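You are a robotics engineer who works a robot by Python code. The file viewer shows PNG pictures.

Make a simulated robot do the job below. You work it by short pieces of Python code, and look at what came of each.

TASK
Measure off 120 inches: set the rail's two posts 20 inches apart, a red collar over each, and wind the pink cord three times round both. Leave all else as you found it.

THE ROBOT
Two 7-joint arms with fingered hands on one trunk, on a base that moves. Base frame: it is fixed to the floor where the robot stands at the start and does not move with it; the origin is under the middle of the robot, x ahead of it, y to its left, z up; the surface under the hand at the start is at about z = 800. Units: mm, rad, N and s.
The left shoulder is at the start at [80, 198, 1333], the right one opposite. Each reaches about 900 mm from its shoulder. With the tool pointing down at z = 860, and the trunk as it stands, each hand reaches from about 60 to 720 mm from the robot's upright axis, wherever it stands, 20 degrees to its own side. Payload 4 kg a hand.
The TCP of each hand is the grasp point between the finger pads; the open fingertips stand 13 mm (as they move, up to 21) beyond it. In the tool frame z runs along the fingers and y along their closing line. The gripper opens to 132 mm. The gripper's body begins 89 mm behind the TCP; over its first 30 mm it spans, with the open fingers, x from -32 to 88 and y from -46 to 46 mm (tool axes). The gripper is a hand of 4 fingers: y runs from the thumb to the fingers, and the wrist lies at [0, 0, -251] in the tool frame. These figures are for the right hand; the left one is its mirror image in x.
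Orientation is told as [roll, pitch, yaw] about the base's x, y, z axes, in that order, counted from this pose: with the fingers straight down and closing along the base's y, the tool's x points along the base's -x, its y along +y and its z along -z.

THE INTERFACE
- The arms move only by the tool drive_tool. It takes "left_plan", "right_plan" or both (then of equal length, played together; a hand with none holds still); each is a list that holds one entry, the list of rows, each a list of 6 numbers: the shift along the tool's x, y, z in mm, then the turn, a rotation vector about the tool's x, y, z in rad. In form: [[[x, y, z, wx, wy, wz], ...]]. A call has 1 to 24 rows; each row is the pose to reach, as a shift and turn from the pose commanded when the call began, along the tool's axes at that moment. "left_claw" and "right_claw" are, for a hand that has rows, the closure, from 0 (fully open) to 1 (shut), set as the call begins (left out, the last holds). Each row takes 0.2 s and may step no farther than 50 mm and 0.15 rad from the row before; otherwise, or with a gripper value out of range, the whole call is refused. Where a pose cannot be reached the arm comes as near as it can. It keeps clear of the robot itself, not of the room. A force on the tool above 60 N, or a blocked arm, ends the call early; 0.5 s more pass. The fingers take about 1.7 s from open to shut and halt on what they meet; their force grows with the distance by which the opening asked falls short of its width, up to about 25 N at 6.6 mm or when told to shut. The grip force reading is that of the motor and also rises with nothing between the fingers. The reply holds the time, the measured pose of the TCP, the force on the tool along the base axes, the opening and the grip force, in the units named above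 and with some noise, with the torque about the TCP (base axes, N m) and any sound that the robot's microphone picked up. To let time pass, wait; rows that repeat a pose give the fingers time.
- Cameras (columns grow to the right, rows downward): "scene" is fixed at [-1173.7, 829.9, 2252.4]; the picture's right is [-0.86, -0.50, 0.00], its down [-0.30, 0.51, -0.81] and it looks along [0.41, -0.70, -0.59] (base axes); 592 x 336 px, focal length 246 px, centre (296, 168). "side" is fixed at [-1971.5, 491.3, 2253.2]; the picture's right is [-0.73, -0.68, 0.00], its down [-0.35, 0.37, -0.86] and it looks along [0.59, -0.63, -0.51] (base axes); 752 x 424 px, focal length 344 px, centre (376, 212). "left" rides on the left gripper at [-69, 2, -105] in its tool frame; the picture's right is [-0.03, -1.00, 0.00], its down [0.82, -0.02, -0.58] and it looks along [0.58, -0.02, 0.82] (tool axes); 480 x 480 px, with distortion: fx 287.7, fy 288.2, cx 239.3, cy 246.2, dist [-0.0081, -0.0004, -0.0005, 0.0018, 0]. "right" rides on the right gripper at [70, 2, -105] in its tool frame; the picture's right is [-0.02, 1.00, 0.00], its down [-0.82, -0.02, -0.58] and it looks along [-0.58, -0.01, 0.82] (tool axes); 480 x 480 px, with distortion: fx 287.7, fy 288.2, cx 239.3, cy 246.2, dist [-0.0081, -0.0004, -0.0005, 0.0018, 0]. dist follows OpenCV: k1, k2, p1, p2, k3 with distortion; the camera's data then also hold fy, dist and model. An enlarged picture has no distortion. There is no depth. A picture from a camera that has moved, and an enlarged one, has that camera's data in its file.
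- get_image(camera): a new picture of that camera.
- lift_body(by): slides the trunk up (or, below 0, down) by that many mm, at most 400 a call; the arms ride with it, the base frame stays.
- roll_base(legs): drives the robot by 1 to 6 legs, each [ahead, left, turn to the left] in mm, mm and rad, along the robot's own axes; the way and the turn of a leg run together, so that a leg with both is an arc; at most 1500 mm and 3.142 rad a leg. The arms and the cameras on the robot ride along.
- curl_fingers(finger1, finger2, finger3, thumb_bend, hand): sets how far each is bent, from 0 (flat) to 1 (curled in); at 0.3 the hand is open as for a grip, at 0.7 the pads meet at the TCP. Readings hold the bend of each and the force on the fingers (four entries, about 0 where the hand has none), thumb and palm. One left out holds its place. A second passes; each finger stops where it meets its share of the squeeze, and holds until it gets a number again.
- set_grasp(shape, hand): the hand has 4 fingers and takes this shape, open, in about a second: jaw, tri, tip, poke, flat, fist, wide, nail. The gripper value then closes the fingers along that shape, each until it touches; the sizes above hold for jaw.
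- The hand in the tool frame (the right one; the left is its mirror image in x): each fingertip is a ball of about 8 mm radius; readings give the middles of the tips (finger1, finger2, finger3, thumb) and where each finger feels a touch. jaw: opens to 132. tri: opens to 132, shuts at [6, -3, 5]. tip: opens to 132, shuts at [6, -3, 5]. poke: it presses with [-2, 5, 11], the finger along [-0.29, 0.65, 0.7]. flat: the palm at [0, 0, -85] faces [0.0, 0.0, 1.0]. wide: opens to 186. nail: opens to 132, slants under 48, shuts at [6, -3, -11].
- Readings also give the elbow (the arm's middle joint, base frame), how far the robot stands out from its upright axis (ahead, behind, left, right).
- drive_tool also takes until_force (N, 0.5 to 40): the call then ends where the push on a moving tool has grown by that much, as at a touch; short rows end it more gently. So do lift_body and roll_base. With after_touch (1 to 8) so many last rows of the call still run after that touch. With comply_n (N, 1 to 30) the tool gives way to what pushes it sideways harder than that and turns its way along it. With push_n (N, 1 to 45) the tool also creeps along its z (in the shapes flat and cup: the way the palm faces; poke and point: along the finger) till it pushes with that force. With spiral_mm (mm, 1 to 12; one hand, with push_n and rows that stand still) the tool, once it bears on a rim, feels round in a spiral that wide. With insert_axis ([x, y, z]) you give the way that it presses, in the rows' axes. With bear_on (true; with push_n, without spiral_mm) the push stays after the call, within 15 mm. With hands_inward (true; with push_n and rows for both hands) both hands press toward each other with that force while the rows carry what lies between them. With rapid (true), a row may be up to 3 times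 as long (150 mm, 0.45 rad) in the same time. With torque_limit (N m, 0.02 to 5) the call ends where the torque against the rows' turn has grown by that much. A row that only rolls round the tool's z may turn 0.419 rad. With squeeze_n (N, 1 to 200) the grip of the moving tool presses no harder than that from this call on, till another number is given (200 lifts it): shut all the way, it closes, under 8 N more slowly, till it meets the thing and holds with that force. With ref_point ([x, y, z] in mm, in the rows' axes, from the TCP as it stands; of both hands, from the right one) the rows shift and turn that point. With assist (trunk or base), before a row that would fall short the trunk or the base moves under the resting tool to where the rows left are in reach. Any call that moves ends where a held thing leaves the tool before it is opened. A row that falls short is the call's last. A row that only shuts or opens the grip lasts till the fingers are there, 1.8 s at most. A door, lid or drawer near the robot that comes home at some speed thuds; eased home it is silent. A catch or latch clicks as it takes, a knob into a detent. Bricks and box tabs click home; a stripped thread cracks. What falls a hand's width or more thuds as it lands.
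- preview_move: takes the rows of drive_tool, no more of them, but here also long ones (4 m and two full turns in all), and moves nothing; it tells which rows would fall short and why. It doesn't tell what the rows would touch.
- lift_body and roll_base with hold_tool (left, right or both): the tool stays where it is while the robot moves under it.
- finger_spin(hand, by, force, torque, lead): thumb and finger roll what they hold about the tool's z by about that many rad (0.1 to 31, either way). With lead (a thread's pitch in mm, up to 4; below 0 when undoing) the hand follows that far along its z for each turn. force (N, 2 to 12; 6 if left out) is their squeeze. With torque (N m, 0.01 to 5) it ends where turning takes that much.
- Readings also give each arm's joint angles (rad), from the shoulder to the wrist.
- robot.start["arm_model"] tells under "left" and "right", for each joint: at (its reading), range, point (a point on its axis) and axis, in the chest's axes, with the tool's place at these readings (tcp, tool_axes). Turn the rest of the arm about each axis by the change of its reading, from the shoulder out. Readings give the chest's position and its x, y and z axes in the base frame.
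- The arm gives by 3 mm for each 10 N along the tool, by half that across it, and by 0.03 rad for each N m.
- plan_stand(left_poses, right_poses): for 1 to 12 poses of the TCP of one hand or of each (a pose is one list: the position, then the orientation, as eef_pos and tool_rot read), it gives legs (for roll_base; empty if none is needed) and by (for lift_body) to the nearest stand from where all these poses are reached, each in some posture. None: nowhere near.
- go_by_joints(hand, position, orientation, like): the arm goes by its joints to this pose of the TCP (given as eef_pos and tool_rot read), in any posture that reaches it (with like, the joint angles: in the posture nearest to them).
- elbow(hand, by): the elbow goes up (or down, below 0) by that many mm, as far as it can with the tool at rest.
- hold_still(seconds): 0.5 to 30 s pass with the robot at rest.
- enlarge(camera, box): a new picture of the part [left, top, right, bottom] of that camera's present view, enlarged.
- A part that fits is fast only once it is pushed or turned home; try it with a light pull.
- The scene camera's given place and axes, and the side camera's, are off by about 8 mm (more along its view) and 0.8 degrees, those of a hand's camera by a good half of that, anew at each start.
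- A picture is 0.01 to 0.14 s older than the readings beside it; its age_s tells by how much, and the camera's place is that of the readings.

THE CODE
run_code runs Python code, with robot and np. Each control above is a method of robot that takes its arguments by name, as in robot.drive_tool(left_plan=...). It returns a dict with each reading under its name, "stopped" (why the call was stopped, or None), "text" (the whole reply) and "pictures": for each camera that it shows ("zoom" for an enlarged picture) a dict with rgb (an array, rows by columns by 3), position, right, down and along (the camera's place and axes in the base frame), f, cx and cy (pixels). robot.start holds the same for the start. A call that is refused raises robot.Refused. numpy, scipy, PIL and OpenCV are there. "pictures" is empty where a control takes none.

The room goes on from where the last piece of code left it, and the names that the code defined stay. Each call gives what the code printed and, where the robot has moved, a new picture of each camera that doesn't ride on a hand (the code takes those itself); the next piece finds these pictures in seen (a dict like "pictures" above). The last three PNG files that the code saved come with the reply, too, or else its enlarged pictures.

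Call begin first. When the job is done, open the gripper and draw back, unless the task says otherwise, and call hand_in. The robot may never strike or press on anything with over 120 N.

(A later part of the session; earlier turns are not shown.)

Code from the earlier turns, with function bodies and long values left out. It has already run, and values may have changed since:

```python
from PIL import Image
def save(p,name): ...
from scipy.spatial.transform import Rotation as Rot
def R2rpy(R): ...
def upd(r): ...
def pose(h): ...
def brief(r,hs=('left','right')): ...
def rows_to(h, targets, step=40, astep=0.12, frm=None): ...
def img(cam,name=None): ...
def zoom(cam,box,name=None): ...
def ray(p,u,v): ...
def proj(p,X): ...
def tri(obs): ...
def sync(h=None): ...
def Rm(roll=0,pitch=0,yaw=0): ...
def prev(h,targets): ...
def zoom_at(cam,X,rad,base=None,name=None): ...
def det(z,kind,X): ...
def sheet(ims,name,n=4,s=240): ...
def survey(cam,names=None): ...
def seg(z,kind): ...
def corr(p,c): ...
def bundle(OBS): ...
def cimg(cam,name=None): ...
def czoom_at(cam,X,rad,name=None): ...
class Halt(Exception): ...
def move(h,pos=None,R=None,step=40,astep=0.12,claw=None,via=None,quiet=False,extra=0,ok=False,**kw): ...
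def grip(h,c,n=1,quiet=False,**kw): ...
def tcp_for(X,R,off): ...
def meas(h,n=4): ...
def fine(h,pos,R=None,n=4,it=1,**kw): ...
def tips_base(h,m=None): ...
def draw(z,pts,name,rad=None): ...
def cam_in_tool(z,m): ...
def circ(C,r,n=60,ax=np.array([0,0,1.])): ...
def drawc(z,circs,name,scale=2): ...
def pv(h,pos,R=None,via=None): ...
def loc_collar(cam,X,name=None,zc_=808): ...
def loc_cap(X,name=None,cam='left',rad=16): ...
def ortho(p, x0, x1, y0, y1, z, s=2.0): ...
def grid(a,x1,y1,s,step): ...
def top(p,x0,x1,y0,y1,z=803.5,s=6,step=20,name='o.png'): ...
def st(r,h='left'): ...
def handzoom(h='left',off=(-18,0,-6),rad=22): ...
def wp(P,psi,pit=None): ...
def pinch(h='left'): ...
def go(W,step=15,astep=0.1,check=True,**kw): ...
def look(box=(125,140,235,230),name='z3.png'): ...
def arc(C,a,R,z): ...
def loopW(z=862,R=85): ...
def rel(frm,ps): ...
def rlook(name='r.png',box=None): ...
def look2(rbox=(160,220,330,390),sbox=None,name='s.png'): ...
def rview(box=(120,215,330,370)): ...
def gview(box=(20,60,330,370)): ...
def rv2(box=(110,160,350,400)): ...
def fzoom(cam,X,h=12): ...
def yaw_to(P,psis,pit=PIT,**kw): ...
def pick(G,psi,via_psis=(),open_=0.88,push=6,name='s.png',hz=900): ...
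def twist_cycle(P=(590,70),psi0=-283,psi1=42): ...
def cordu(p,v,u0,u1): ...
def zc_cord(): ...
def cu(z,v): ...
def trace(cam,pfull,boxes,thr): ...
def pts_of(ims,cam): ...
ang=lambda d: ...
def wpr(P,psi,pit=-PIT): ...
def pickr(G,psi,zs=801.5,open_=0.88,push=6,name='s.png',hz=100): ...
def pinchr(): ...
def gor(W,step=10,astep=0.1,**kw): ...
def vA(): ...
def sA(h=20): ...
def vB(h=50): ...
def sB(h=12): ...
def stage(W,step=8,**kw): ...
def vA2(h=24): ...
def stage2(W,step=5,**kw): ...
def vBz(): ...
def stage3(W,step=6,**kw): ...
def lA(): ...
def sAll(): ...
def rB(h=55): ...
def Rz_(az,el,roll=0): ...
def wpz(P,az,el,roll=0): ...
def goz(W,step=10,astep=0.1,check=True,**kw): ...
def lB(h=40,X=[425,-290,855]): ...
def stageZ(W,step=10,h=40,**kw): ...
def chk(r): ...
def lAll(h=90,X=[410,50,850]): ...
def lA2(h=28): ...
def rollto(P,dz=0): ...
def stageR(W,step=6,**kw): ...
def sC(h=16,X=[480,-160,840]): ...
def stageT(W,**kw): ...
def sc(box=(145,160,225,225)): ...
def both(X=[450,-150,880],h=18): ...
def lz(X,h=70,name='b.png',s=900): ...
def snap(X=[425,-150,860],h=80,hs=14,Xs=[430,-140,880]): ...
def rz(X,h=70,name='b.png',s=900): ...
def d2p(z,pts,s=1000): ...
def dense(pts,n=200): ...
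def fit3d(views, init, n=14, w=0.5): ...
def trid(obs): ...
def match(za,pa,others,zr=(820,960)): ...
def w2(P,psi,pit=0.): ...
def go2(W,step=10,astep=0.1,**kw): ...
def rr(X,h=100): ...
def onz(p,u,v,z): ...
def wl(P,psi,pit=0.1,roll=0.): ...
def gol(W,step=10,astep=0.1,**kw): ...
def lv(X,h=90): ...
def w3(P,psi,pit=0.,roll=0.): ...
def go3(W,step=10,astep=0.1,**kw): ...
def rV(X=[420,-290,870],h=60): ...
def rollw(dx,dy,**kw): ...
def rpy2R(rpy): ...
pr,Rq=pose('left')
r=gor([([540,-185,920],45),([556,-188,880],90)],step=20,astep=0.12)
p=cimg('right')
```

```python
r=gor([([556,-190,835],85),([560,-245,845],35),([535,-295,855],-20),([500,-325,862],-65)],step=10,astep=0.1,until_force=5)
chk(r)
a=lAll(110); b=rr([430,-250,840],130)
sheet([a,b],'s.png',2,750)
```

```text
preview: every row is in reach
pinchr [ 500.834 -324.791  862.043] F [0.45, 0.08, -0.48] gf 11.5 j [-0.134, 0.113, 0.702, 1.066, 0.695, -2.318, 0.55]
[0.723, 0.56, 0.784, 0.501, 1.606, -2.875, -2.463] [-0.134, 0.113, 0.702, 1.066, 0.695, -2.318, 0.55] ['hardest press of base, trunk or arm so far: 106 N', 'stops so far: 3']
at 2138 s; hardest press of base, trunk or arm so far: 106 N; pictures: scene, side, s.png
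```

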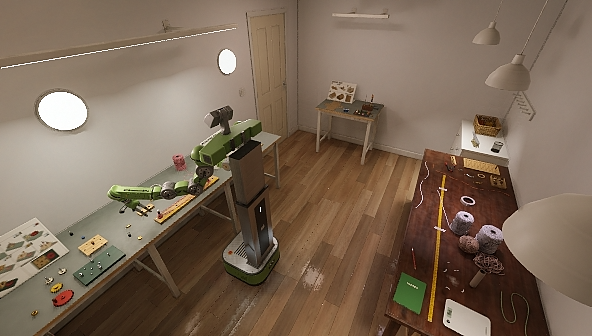

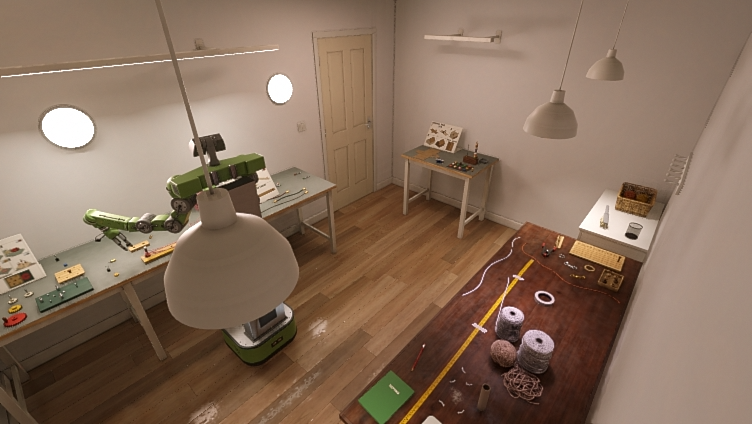

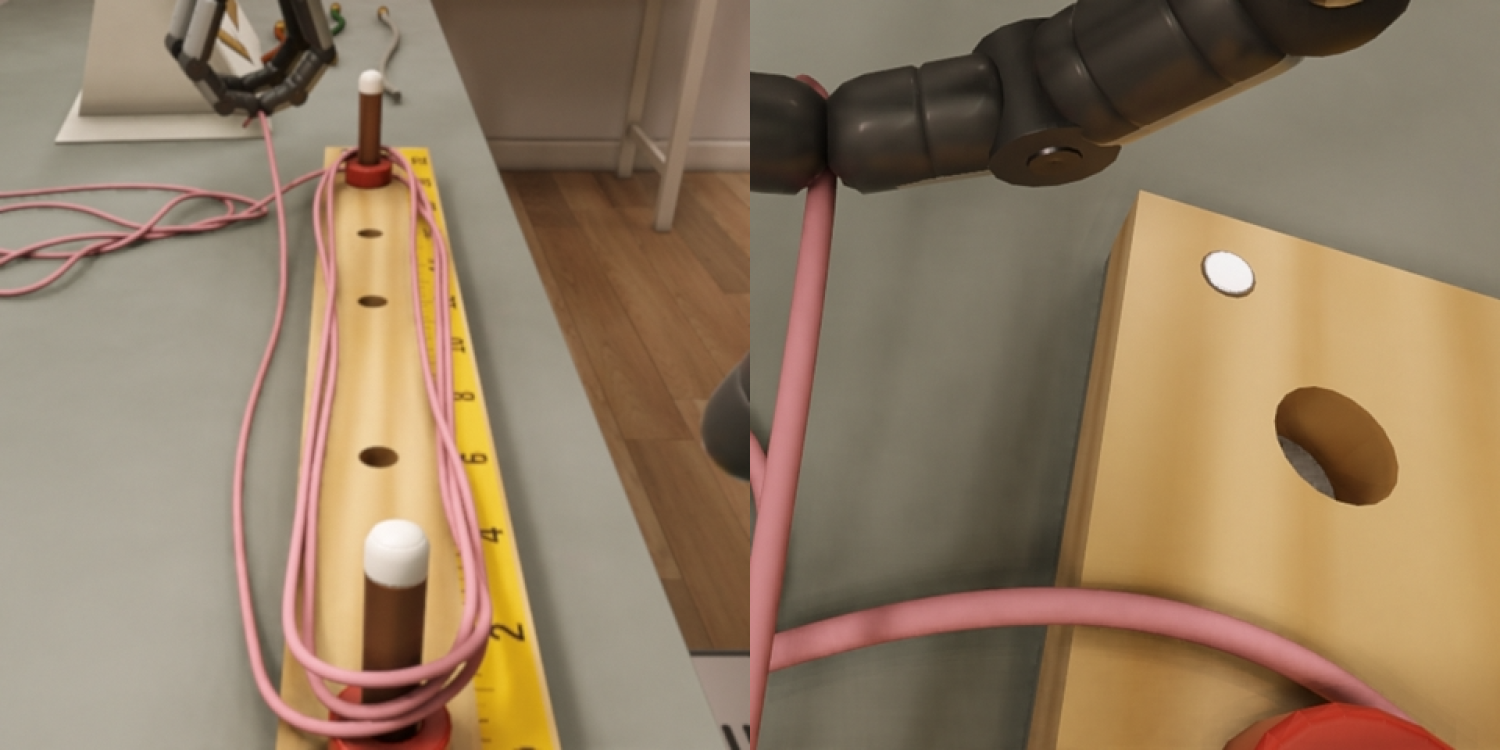

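```python
ims=[]
for P,yw in [([492,-350,864],-80),([488,-368,866],-85)]:
    r=gor([(P,yw)],step=5,astep=0.1,until_force=3.5,ok=True)
    ims.append(lAll(110))
    if r['stopped']: break
sheet(ims,'s.png',2,750)
```

```text
preview: every row is in reach
pinchr [ 491.514 -350.543  863.605] F [-0.3, -0.24, -0.32] gf 11.2 j [-0.087, 0.073, 0.766, 1.051, 0.74, -2.398, 0.815]
preview: every row is in reach
pinchr [ 488.978 -366.926  866.205] F [-0.3, 0.24, 0.24] gf 11.1 j [-0.051, 0.051, 0.799, 1.04, 0.757, -2.423, 0.88]
at 2142 s; hardest press of base, trunk or arm so far: 106 N; pictures: scene, side, s.png
```

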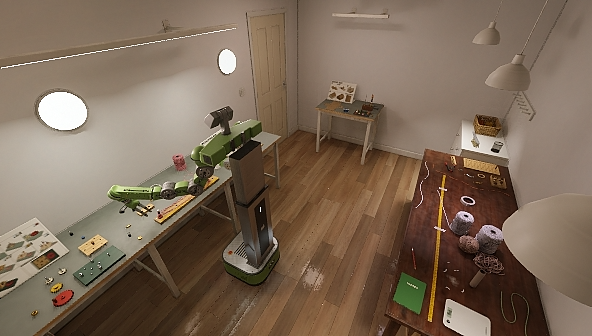

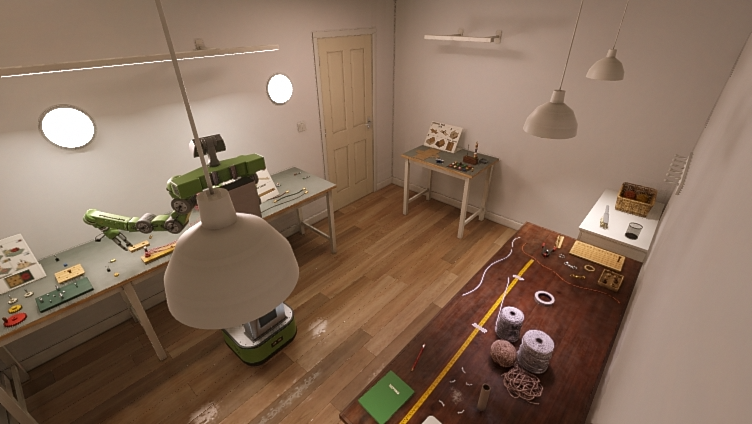

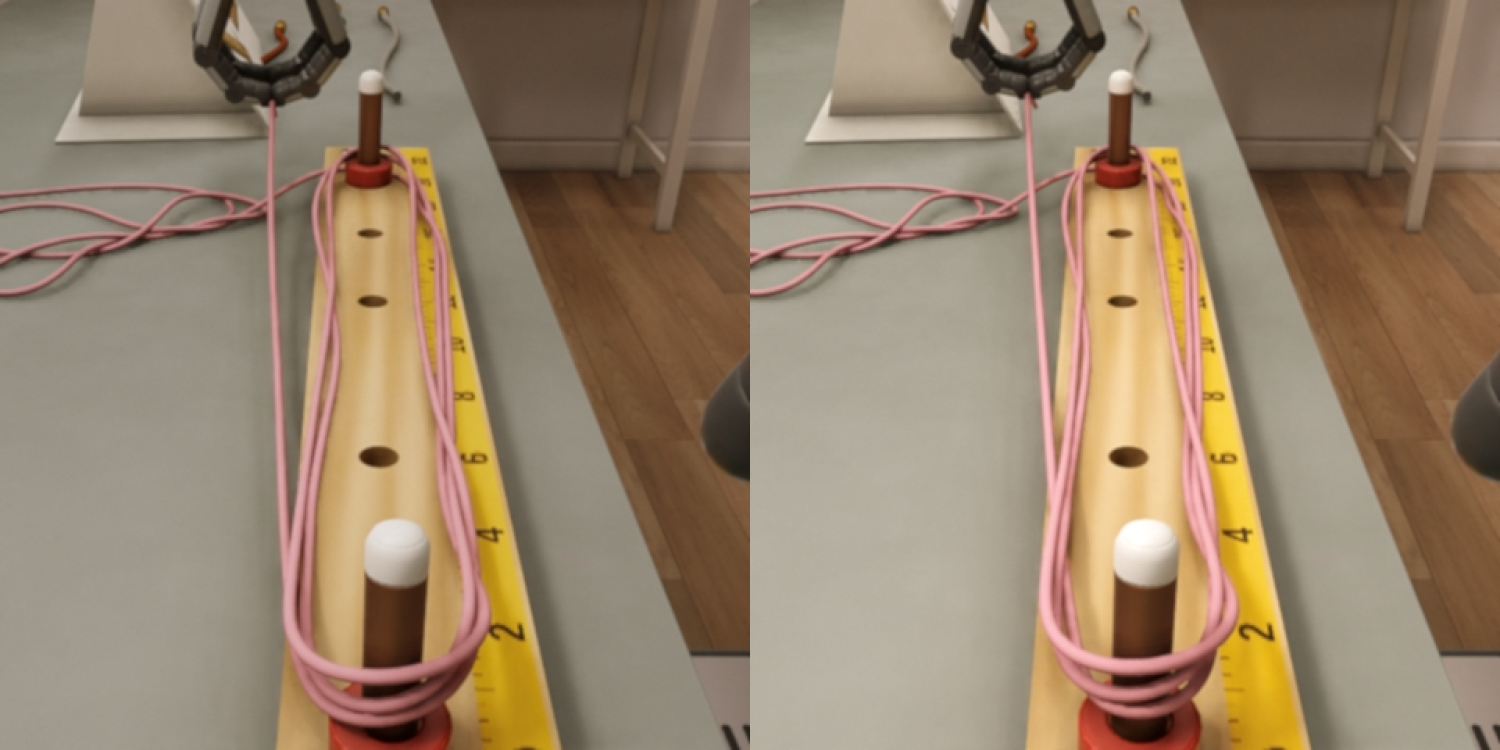

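```python
ims=[]
for P,yw in [([445,-378,866],-88),([440,-392,864],-88),([438,-406,862],-88)]:
    r=gor([(P,yw)],step=5,astep=0.1,until_force=3,ok=True)
    ims.append(lAll(110))
    if r['stopped'] or r['right_mean force'][1]>2: break
sheet(ims,'s.png',3,600)
```

```text
preview: every row is in reach
pinchr [ 446.517 -377.259  865.905] F [-0.54, 0.66, 0.03] gf 11.0 j [-0.037, -0.157, 0.923, 1.157, 0.801, -2.484, 0.956]
preview: every row is in reach
pinchr [ 440.855 -391.257  864.105] F [-0.36, 0.16, -0.01] gf 11.7 j [-0.003, -0.178, 0.922, 1.182, 0.796, -2.477, 0.92]
preview: every row is in reach
pinchr [ 439.717 -405.759  861.005] F [-0.46, 0.2, 0.06] gf 11.5 j [0.031, -0.185, 0.913, 1.196, 0.787, -2.463, 0.874]
at 2147 s; hardest press of base, trunk or arm so far: 106 N; pictures: scene, side, s.png
```

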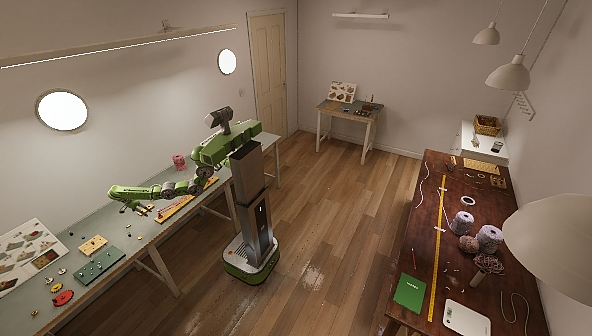

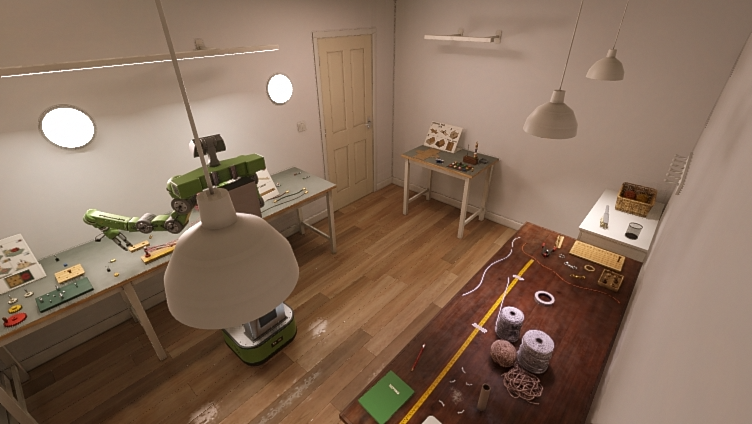

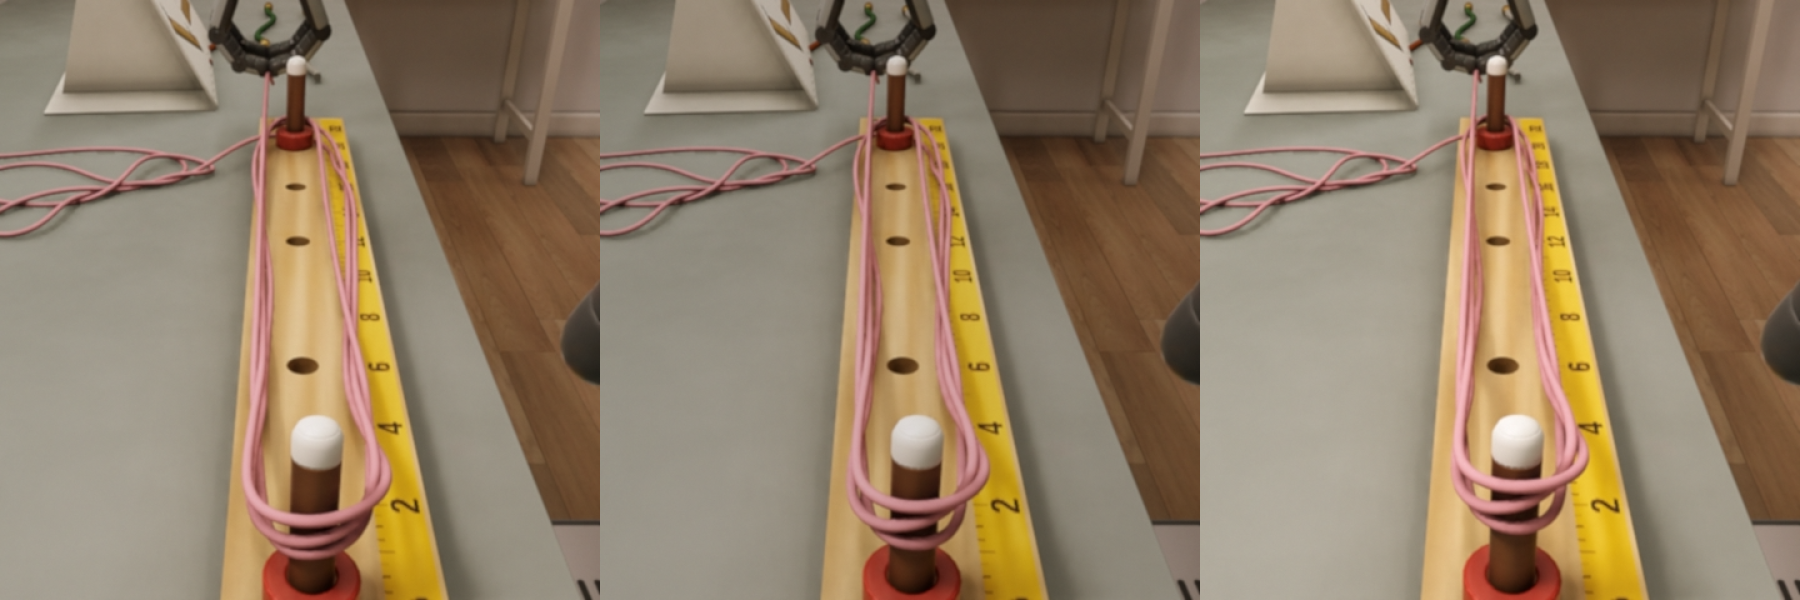

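```python
a0=sA(12)
r=gor([([436,-404,832],-88)],step=5,astep=0.1,until_force=3,ok=True)
a=lAll(110); b=sA(12); c=sB(14)
sheet([a,a0,b,c],'s.png',2,600)
```

```text
preview: every row is in reach
pinchr [ 437.517 -401.359  831.005] F [0.16, 0.12, -0.59] gf 11.1 j [0.024, -0.169, 0.826, 1.204, 0.705, -2.346, 0.808]
at 2150 s; hardest press of base, trunk or arm so far: 106 N; pictures: scene, side, s.png
```

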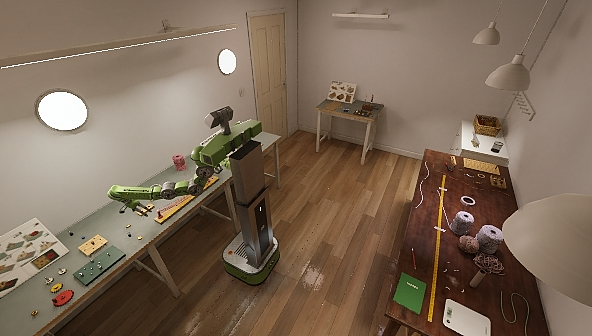

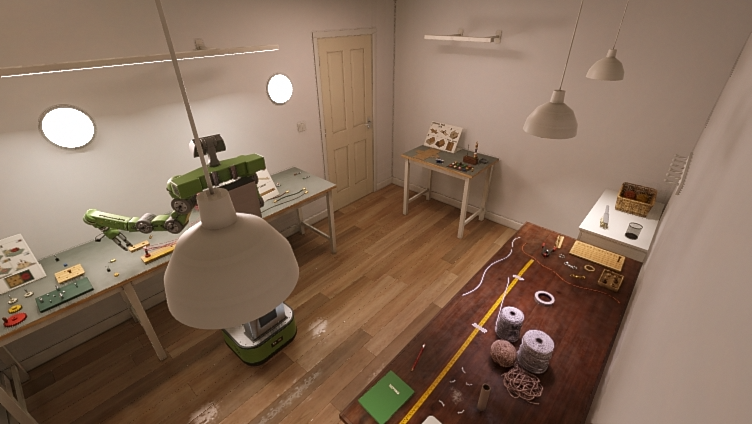

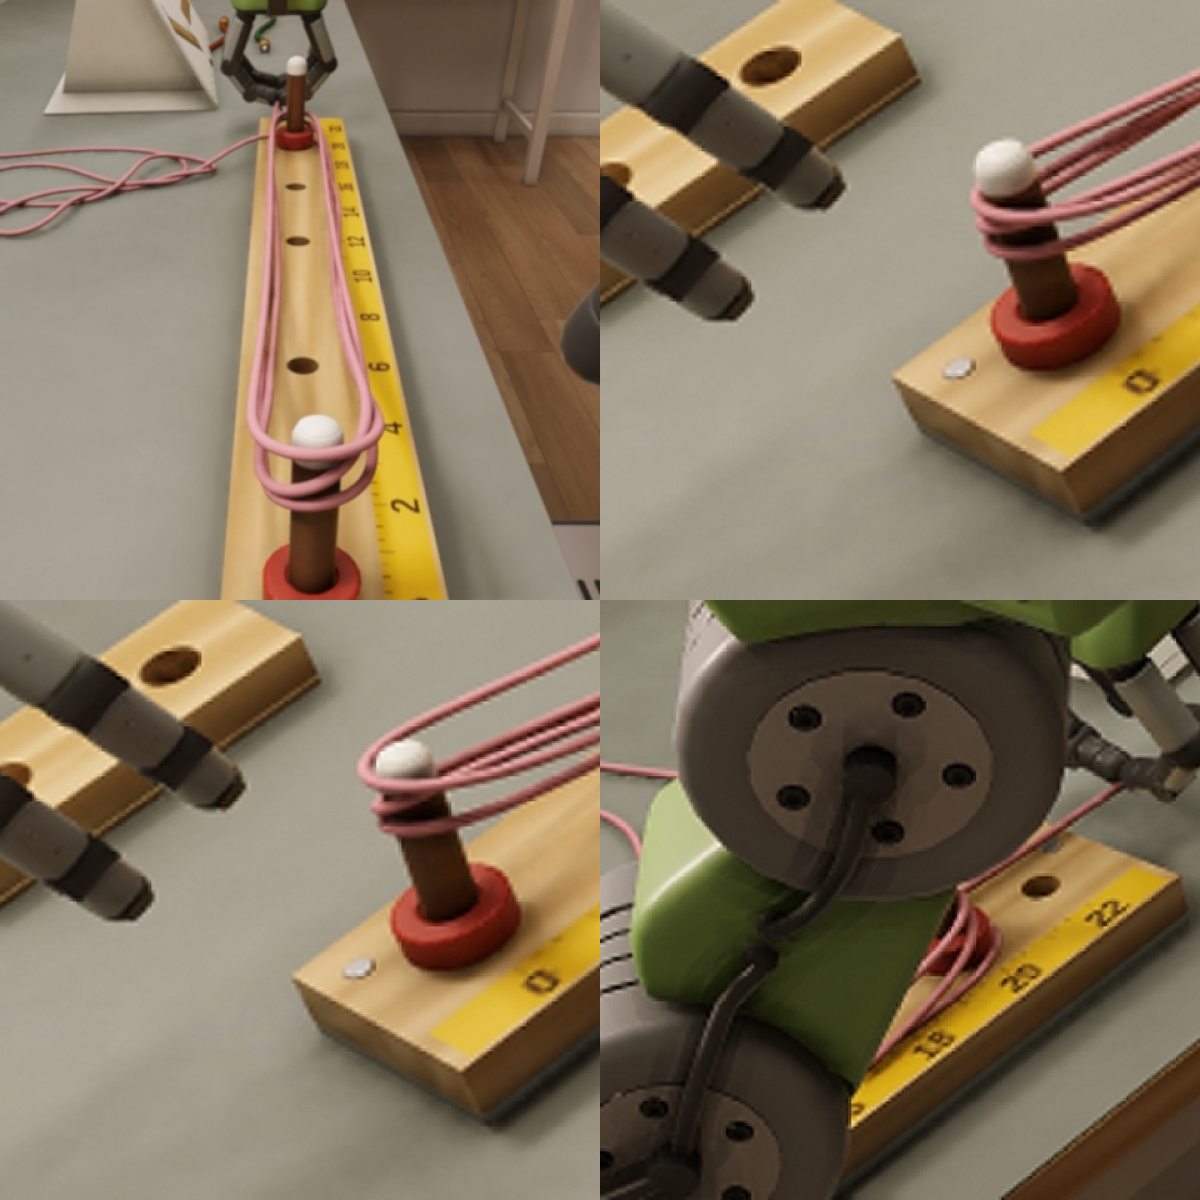

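```python
r=go([([406,260,940],-270,0.25),([405,203,922],-270,0.2)],step=30,claw=1.0,squeeze_n=200)
chk(r)
p=cimg('left'); 
a=lAll(120,[404,215,880]); b=sA(12)
sheet([a,b],'s.png',2,750)
Image.fromarray(p['rgb'][::-1,::-1]).resize((900,900)).save('a.png')
print(proj(p,[404,228,892]),r['left_grip_width'])
```

```text
preview: every row is in reach
pinch [405.61  201.04  922.733] F [-0.2, -0.27, -0.14] [0.5, 0.1, -0.5] gf 0.1 j [0.483, -0.061, 1.194, 0.777, 1.325, -2.677, -2.473]
[0.483, -0.061, 1.194, 0.777, 1.325, -2.677, -2.473] [0.024, -0.14, 0.756, 1.25, 0.714, -2.36, 0.817] ['hardest press of base, trunk or arm so far: 106 N', 'stops so far: 3']
[243.748  96.512] 33.1
at 2153 s; hardest press of base, trunk or arm so far: 106 N; pictures: scene, side, s.png, a.png
```

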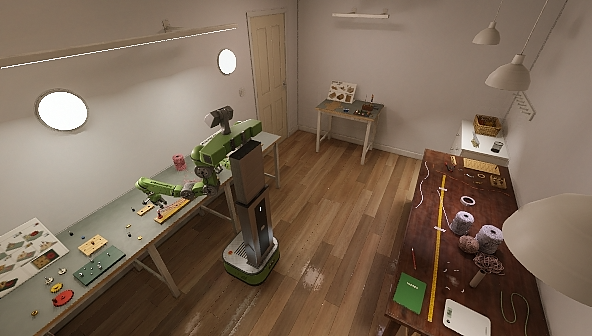

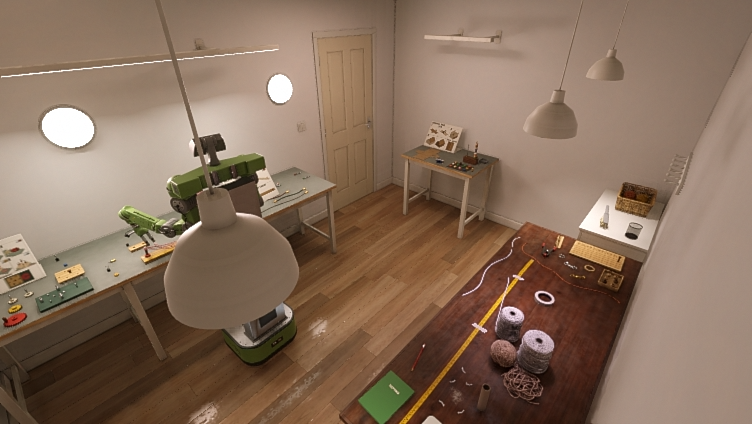

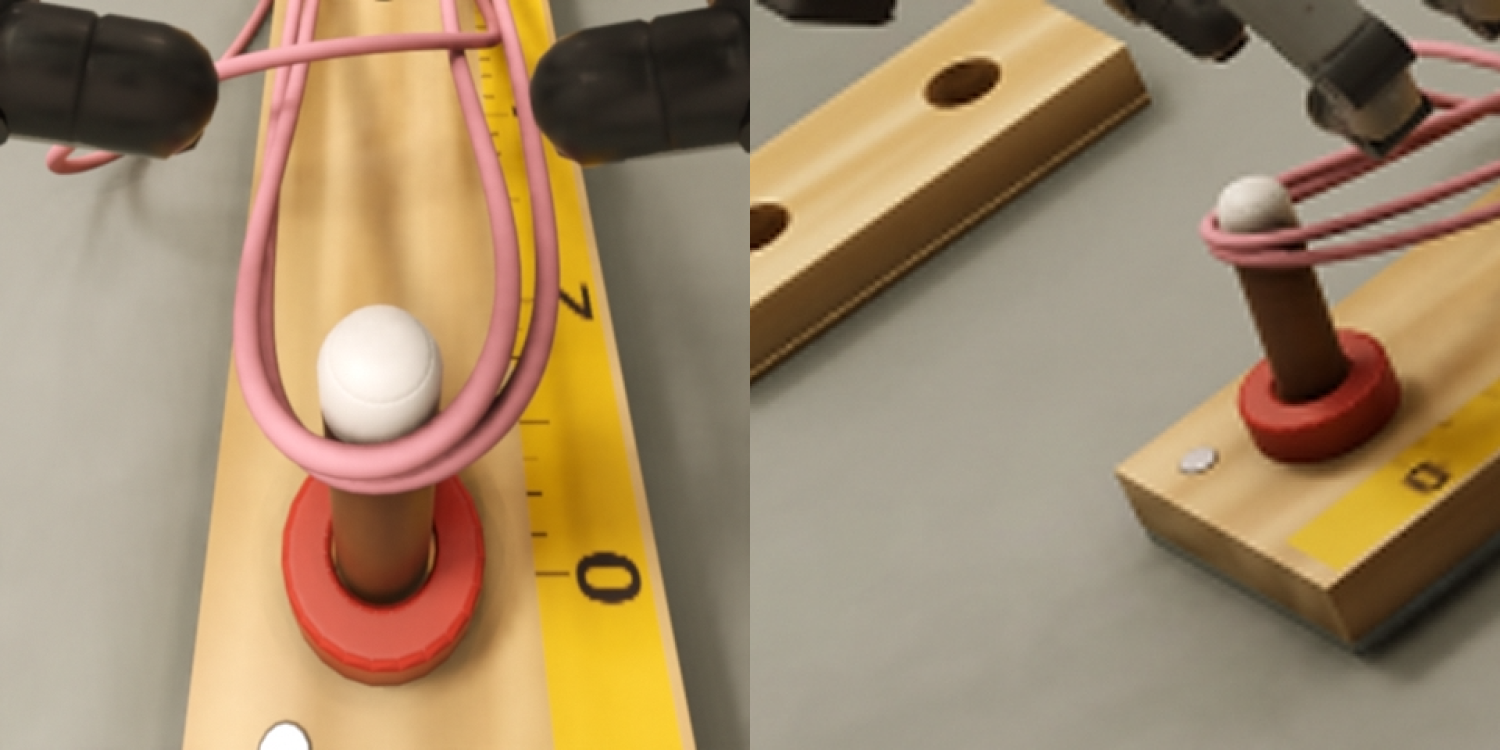

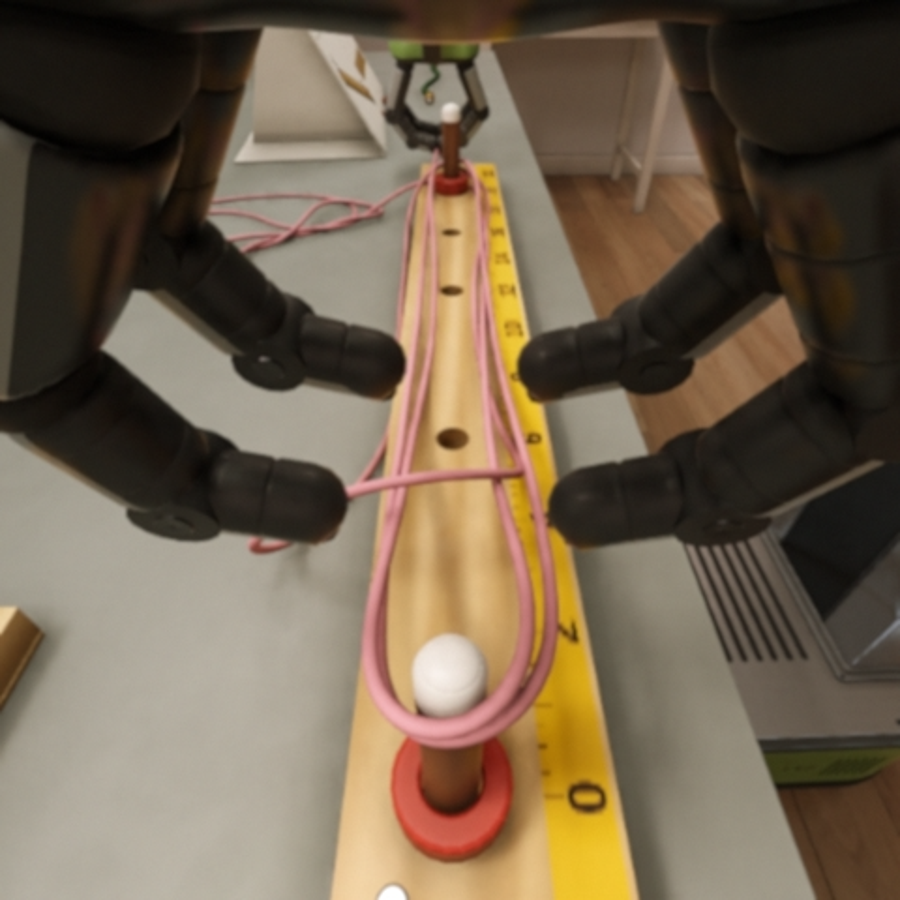

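```python
def ray_z(p,u,v,z):
    d=np.array(p['along'])+np.array(p['right'])*(u-p['cx'])/p['f']+np.array(p['down'])*(v-p['cy'])/p['f']
    o=np.array(p['position']); return o+d*(z-o[2])/d[2]
def fromA(p,X,Y,z,s=1.875): return ray_z(p,479.5-X/s,479.5-Y/s,z)
print(fromA(p,450,670,893),fromA(p,452,787,839.5),fromA(p,452,438,826.5),p['position'])
print(fromA(p,450,475,870),fromA(p,255,547,830))
print(pinch())
```

```text
[402.667 218.577 893.   ] [402.378 227.015 839.5  ] [406.131  74.223 826.5  ] [ 400.267  269.385 1009.019]
[404.979 139.792 870.   ] [483.475 143.308 830.   ]
[405.61  201.04  922.733]
at 2153 s; hardest press of base, trunk or arm so far: 106 N; pictures: none, as the robot has not moved
```

```python
r=go([([403,193,912],-270,0.2)],step=4,claw=1.0)
r=go([([403,194,870],-270,0.2),([403,197,848],-270,0.2)],step=8,until_force=6,ok=True)
chk(r)
p=cimg('left'); b=sA(14)
Image.fromarray(p['rgb'][::-1,::-1]).resize((900,900)).save('a.png'); Image.fromarray(b).resize((700,700)).save('b.png')
```

```text
preview: every row is in reach
pinch [403.61  191.14  912.233] F [0.52, 0.27, -0.18] [1.1, -0.1, 0.0] gf 25.2 j [0.466, -0.091, 1.176, 0.819, 1.302, -2.649, -2.48]
preview: every row is in reach
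pinch [403.61  195.64  848.033] F [0.18, 0.14, 0.27] [-0.6, -0.3, 0.8] gf 25.2 j [0.475, -0.033, 0.909, 0.927, 1.124, -2.436, -2.679]
[0.475, -0.033, 0.909, 0.927, 1.124, -2.436, -2.679] [0.024, -0.14, 0.756, 1.25, 0.714, -2.36, 0.817] ['hardest press of base, trunk or arm so far: 106 N', 'stops so far: 3']
at 2158 s; hardest press of base, trunk or arm so far: 106 N; pictures: scene, side, a.png, b.png
```

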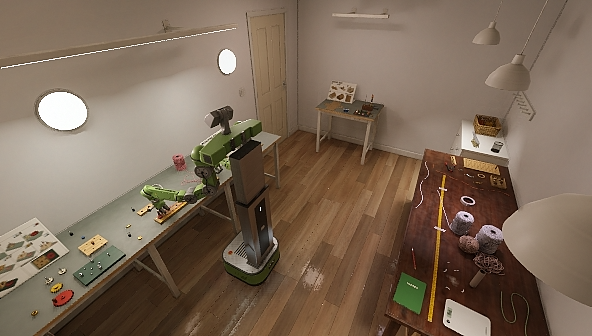

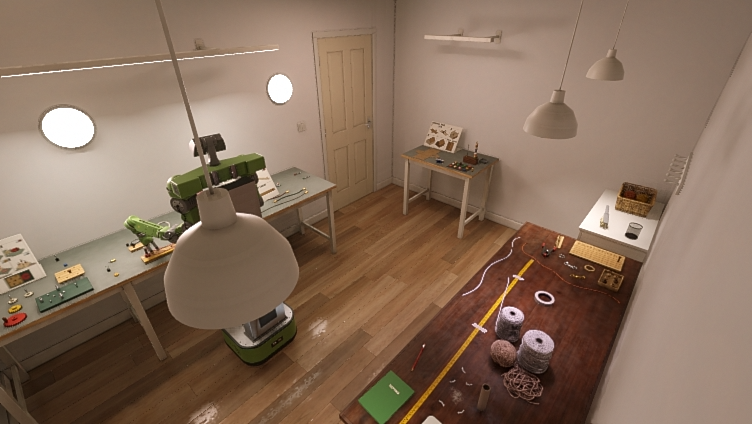

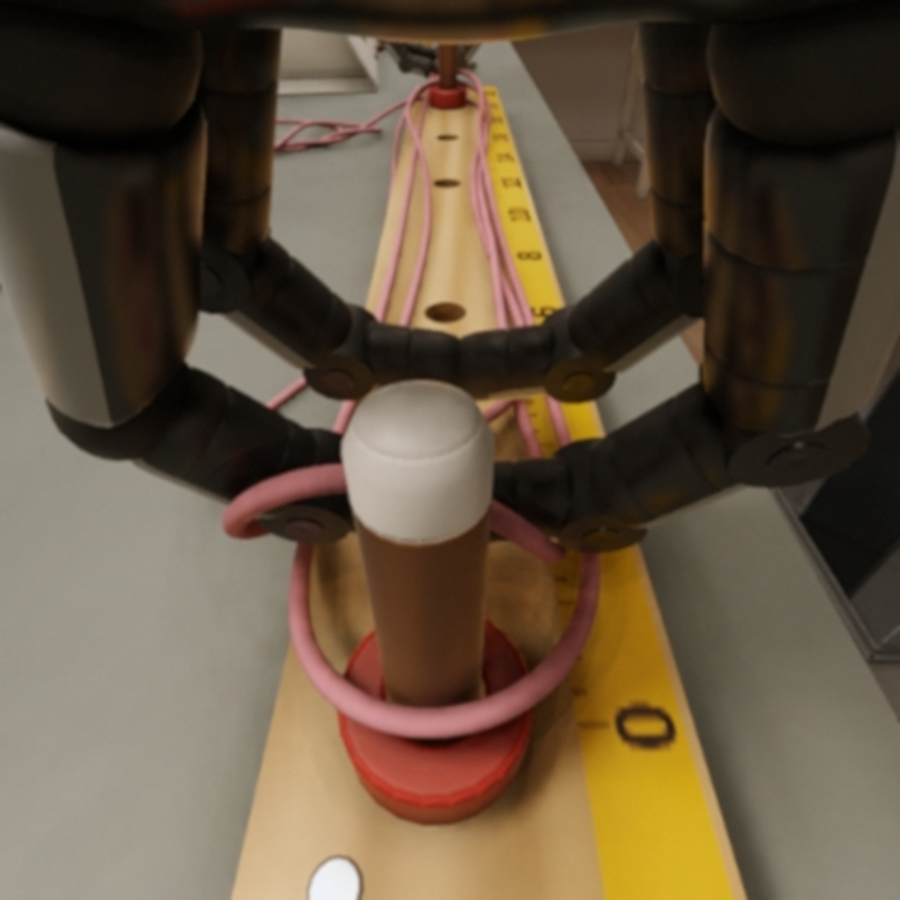

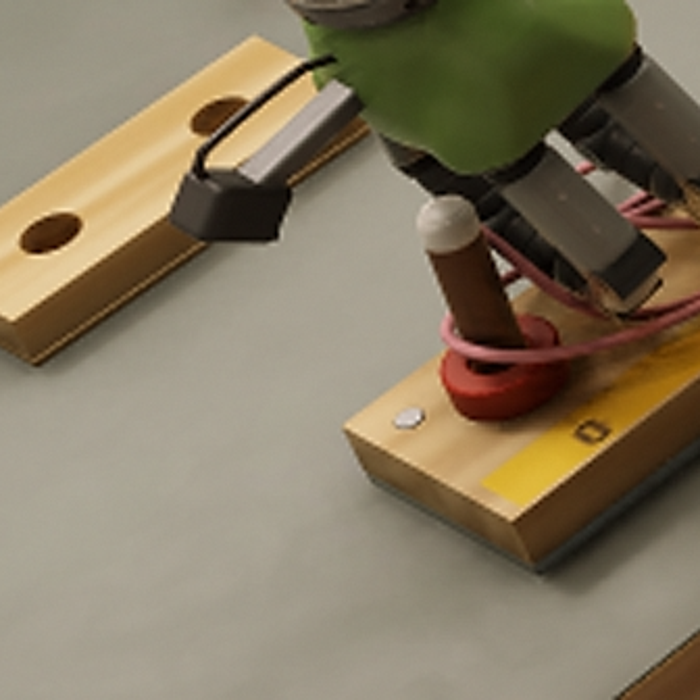

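```python
r=gor([([462,-388,832],-60),([495,-352,824],-15),([505,-340,818],0)],step=8,astep=0.1,until_force=4,ok=True)
grip('right',0.88,n=4,quiet=True); grip('right',0.8,n=3,quiet=True)
r=gor([([505,-340,900],0)],step=15)
r=gor([([470,-280,980],0,0.3)],step=20,claw=0.0); chk(r)
p=cimg('right'); Image.fromarray(p['rgb'][::-1,::-1]).resize((900,900)).save('a.png')
p2=cimg('left'); Image.fromarray(p2['rgb'][::-1,::-1]).resize((900,900)).save('b.png')
```

```text
preview: every row is in reach
pinchr [ 506.243 -339.248  816.543] F [0.13, -0.27, 0.14] gf 11.1 j [-0.066, 0.154, 0.473, 1.203, 0.675, -2.056, -0.764]
preview: every row is in reach
pinchr [ 506.335 -339.29   900.067] F [-0.39, 0.06, 0.44] gf 0.1 j [-0.066, 0.12, 0.693, 1.21, 0.871, -2.37, -0.579]
preview: every row is in reach
pinchr [ 470.71 -278.27  980.83] F [-0.09, 0.65, -0.11] gf 0.0 j [-0.161, 0.398, 1.101, 0.267, 1.353, -2.843, -0.065]
[0.475, 0.0, 0.805, 0.997, 1.121, -2.429, -2.684] [-0.161, 0.398, 1.101, 0.267, 1.353, -2.843, -0.065] ['hardest press of base, trunk or arm so far: 106 N', 'stops so far: 3']
at 2170 s; hardest press of base, trunk or arm so far: 106 N; pictures: scene, side, a.png, b.png
```

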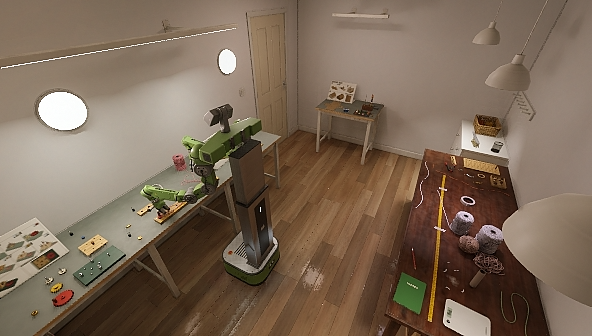

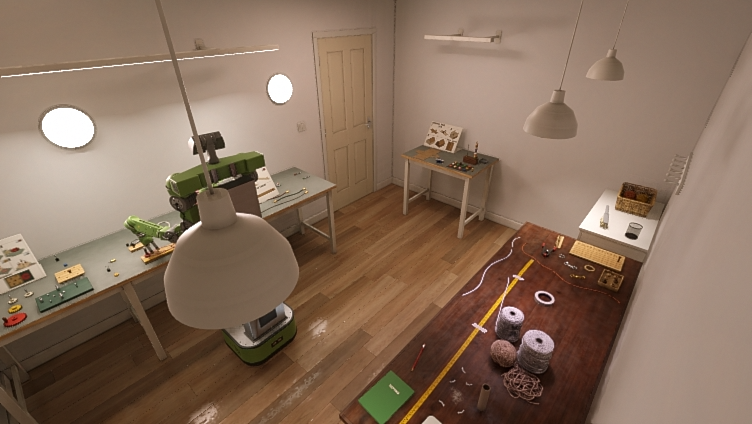

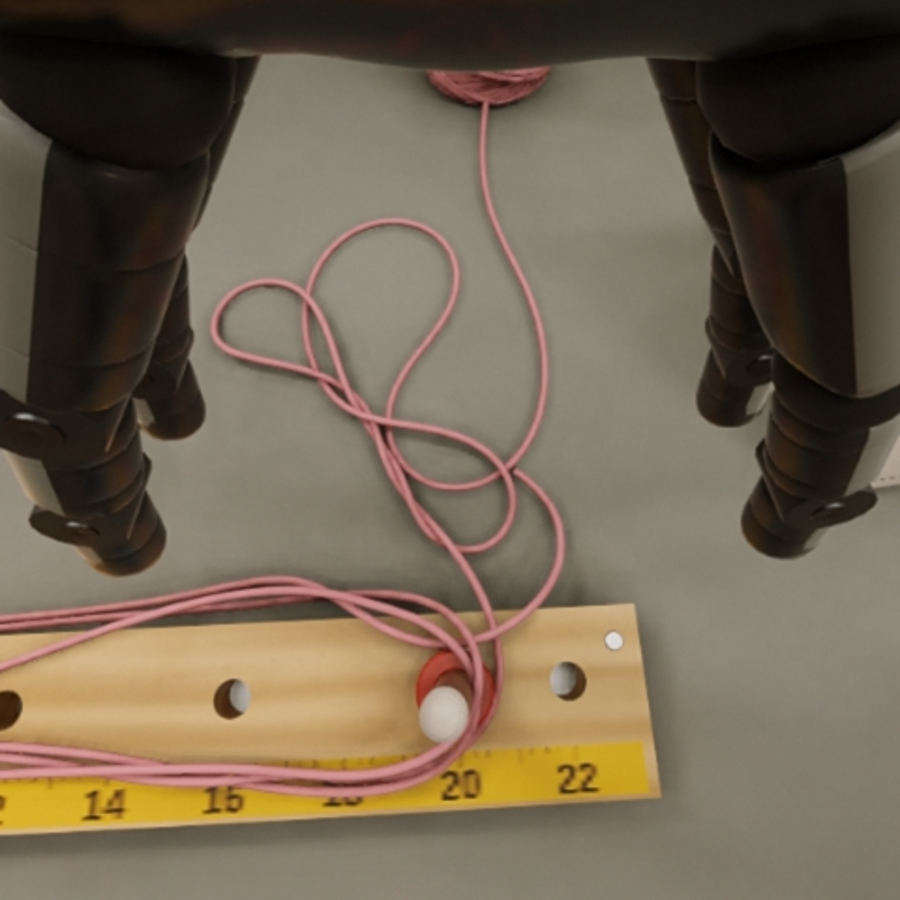

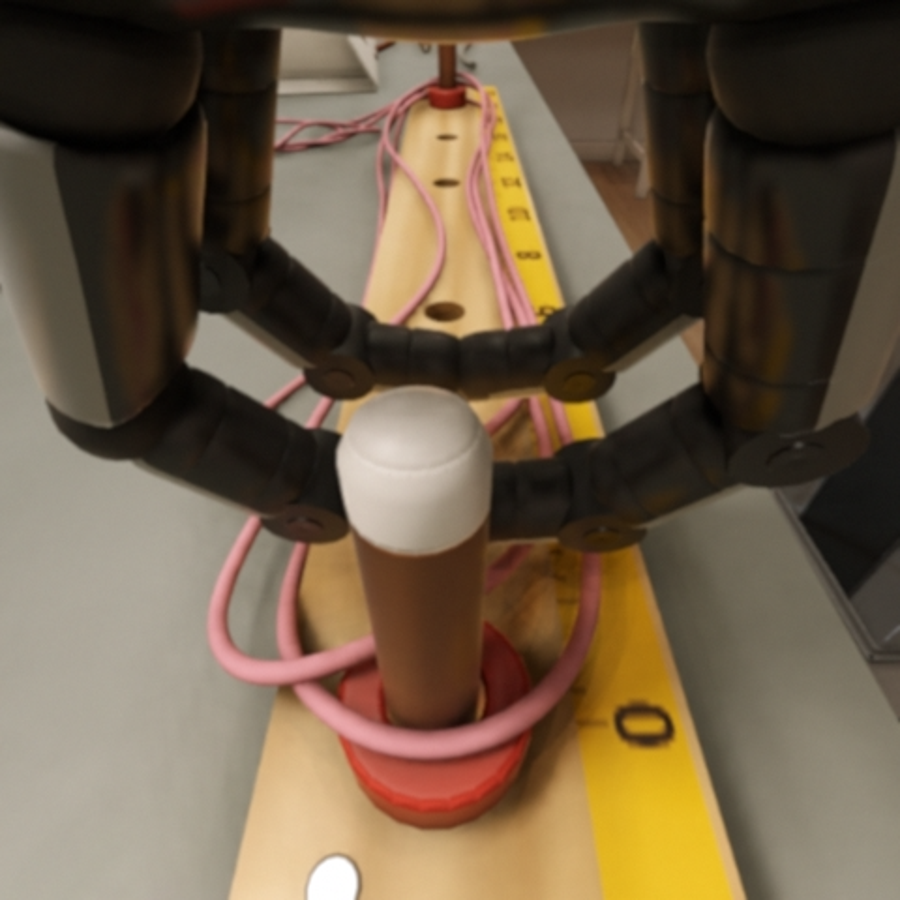

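```python
r=go([([403,194,880],-270,0.2),([410,190,930],-270,0.25)],step=6)
r=go([([430,190,960],-270,0.35)],step=10,claw=0.2); chk(r)
p=cimg('left'); Image.fromarray(p['rgb'][::-1,::-1]).resize((900,900)).save('a.png')
top(p,330,540,20,280,z=830,s=4,name='o.png')
Image.fromarray(sC(24,[430,150,840])).resize((900,900)).save('b.png')
```

```text
preview: every row is in reach
pinch [411.62  189.476 930.671] F [0.12, -0.01, -0.16] [0.4, 0.2, -0.2] gf 24.6 j [0.475, -0.042, 1.166, 0.775, 1.395, -2.705, -2.423]
preview: every row is in reach
pinch [429.913 188.122 960.532] F [0.18, -0.21, -0.4] [-0.6, -0.3, 0.7] gf 0.1 j [0.496, 0.079, 1.234, 0.529, 1.456, -2.672, -2.452]
[0.496, 0.079, 1.234, 0.529, 1.456, -2.672, -2.452] [-0.159, 0.389, 1.061, 0.312, 1.337, -2.826, -0.08] ['hardest press of base, trunk or arm so far: 106 N', 'stops so far: 3']
at 2175 s; hardest press of base, trunk or arm so far: 106 N; pictures: scene, side, a.png, o.png, b.png
```

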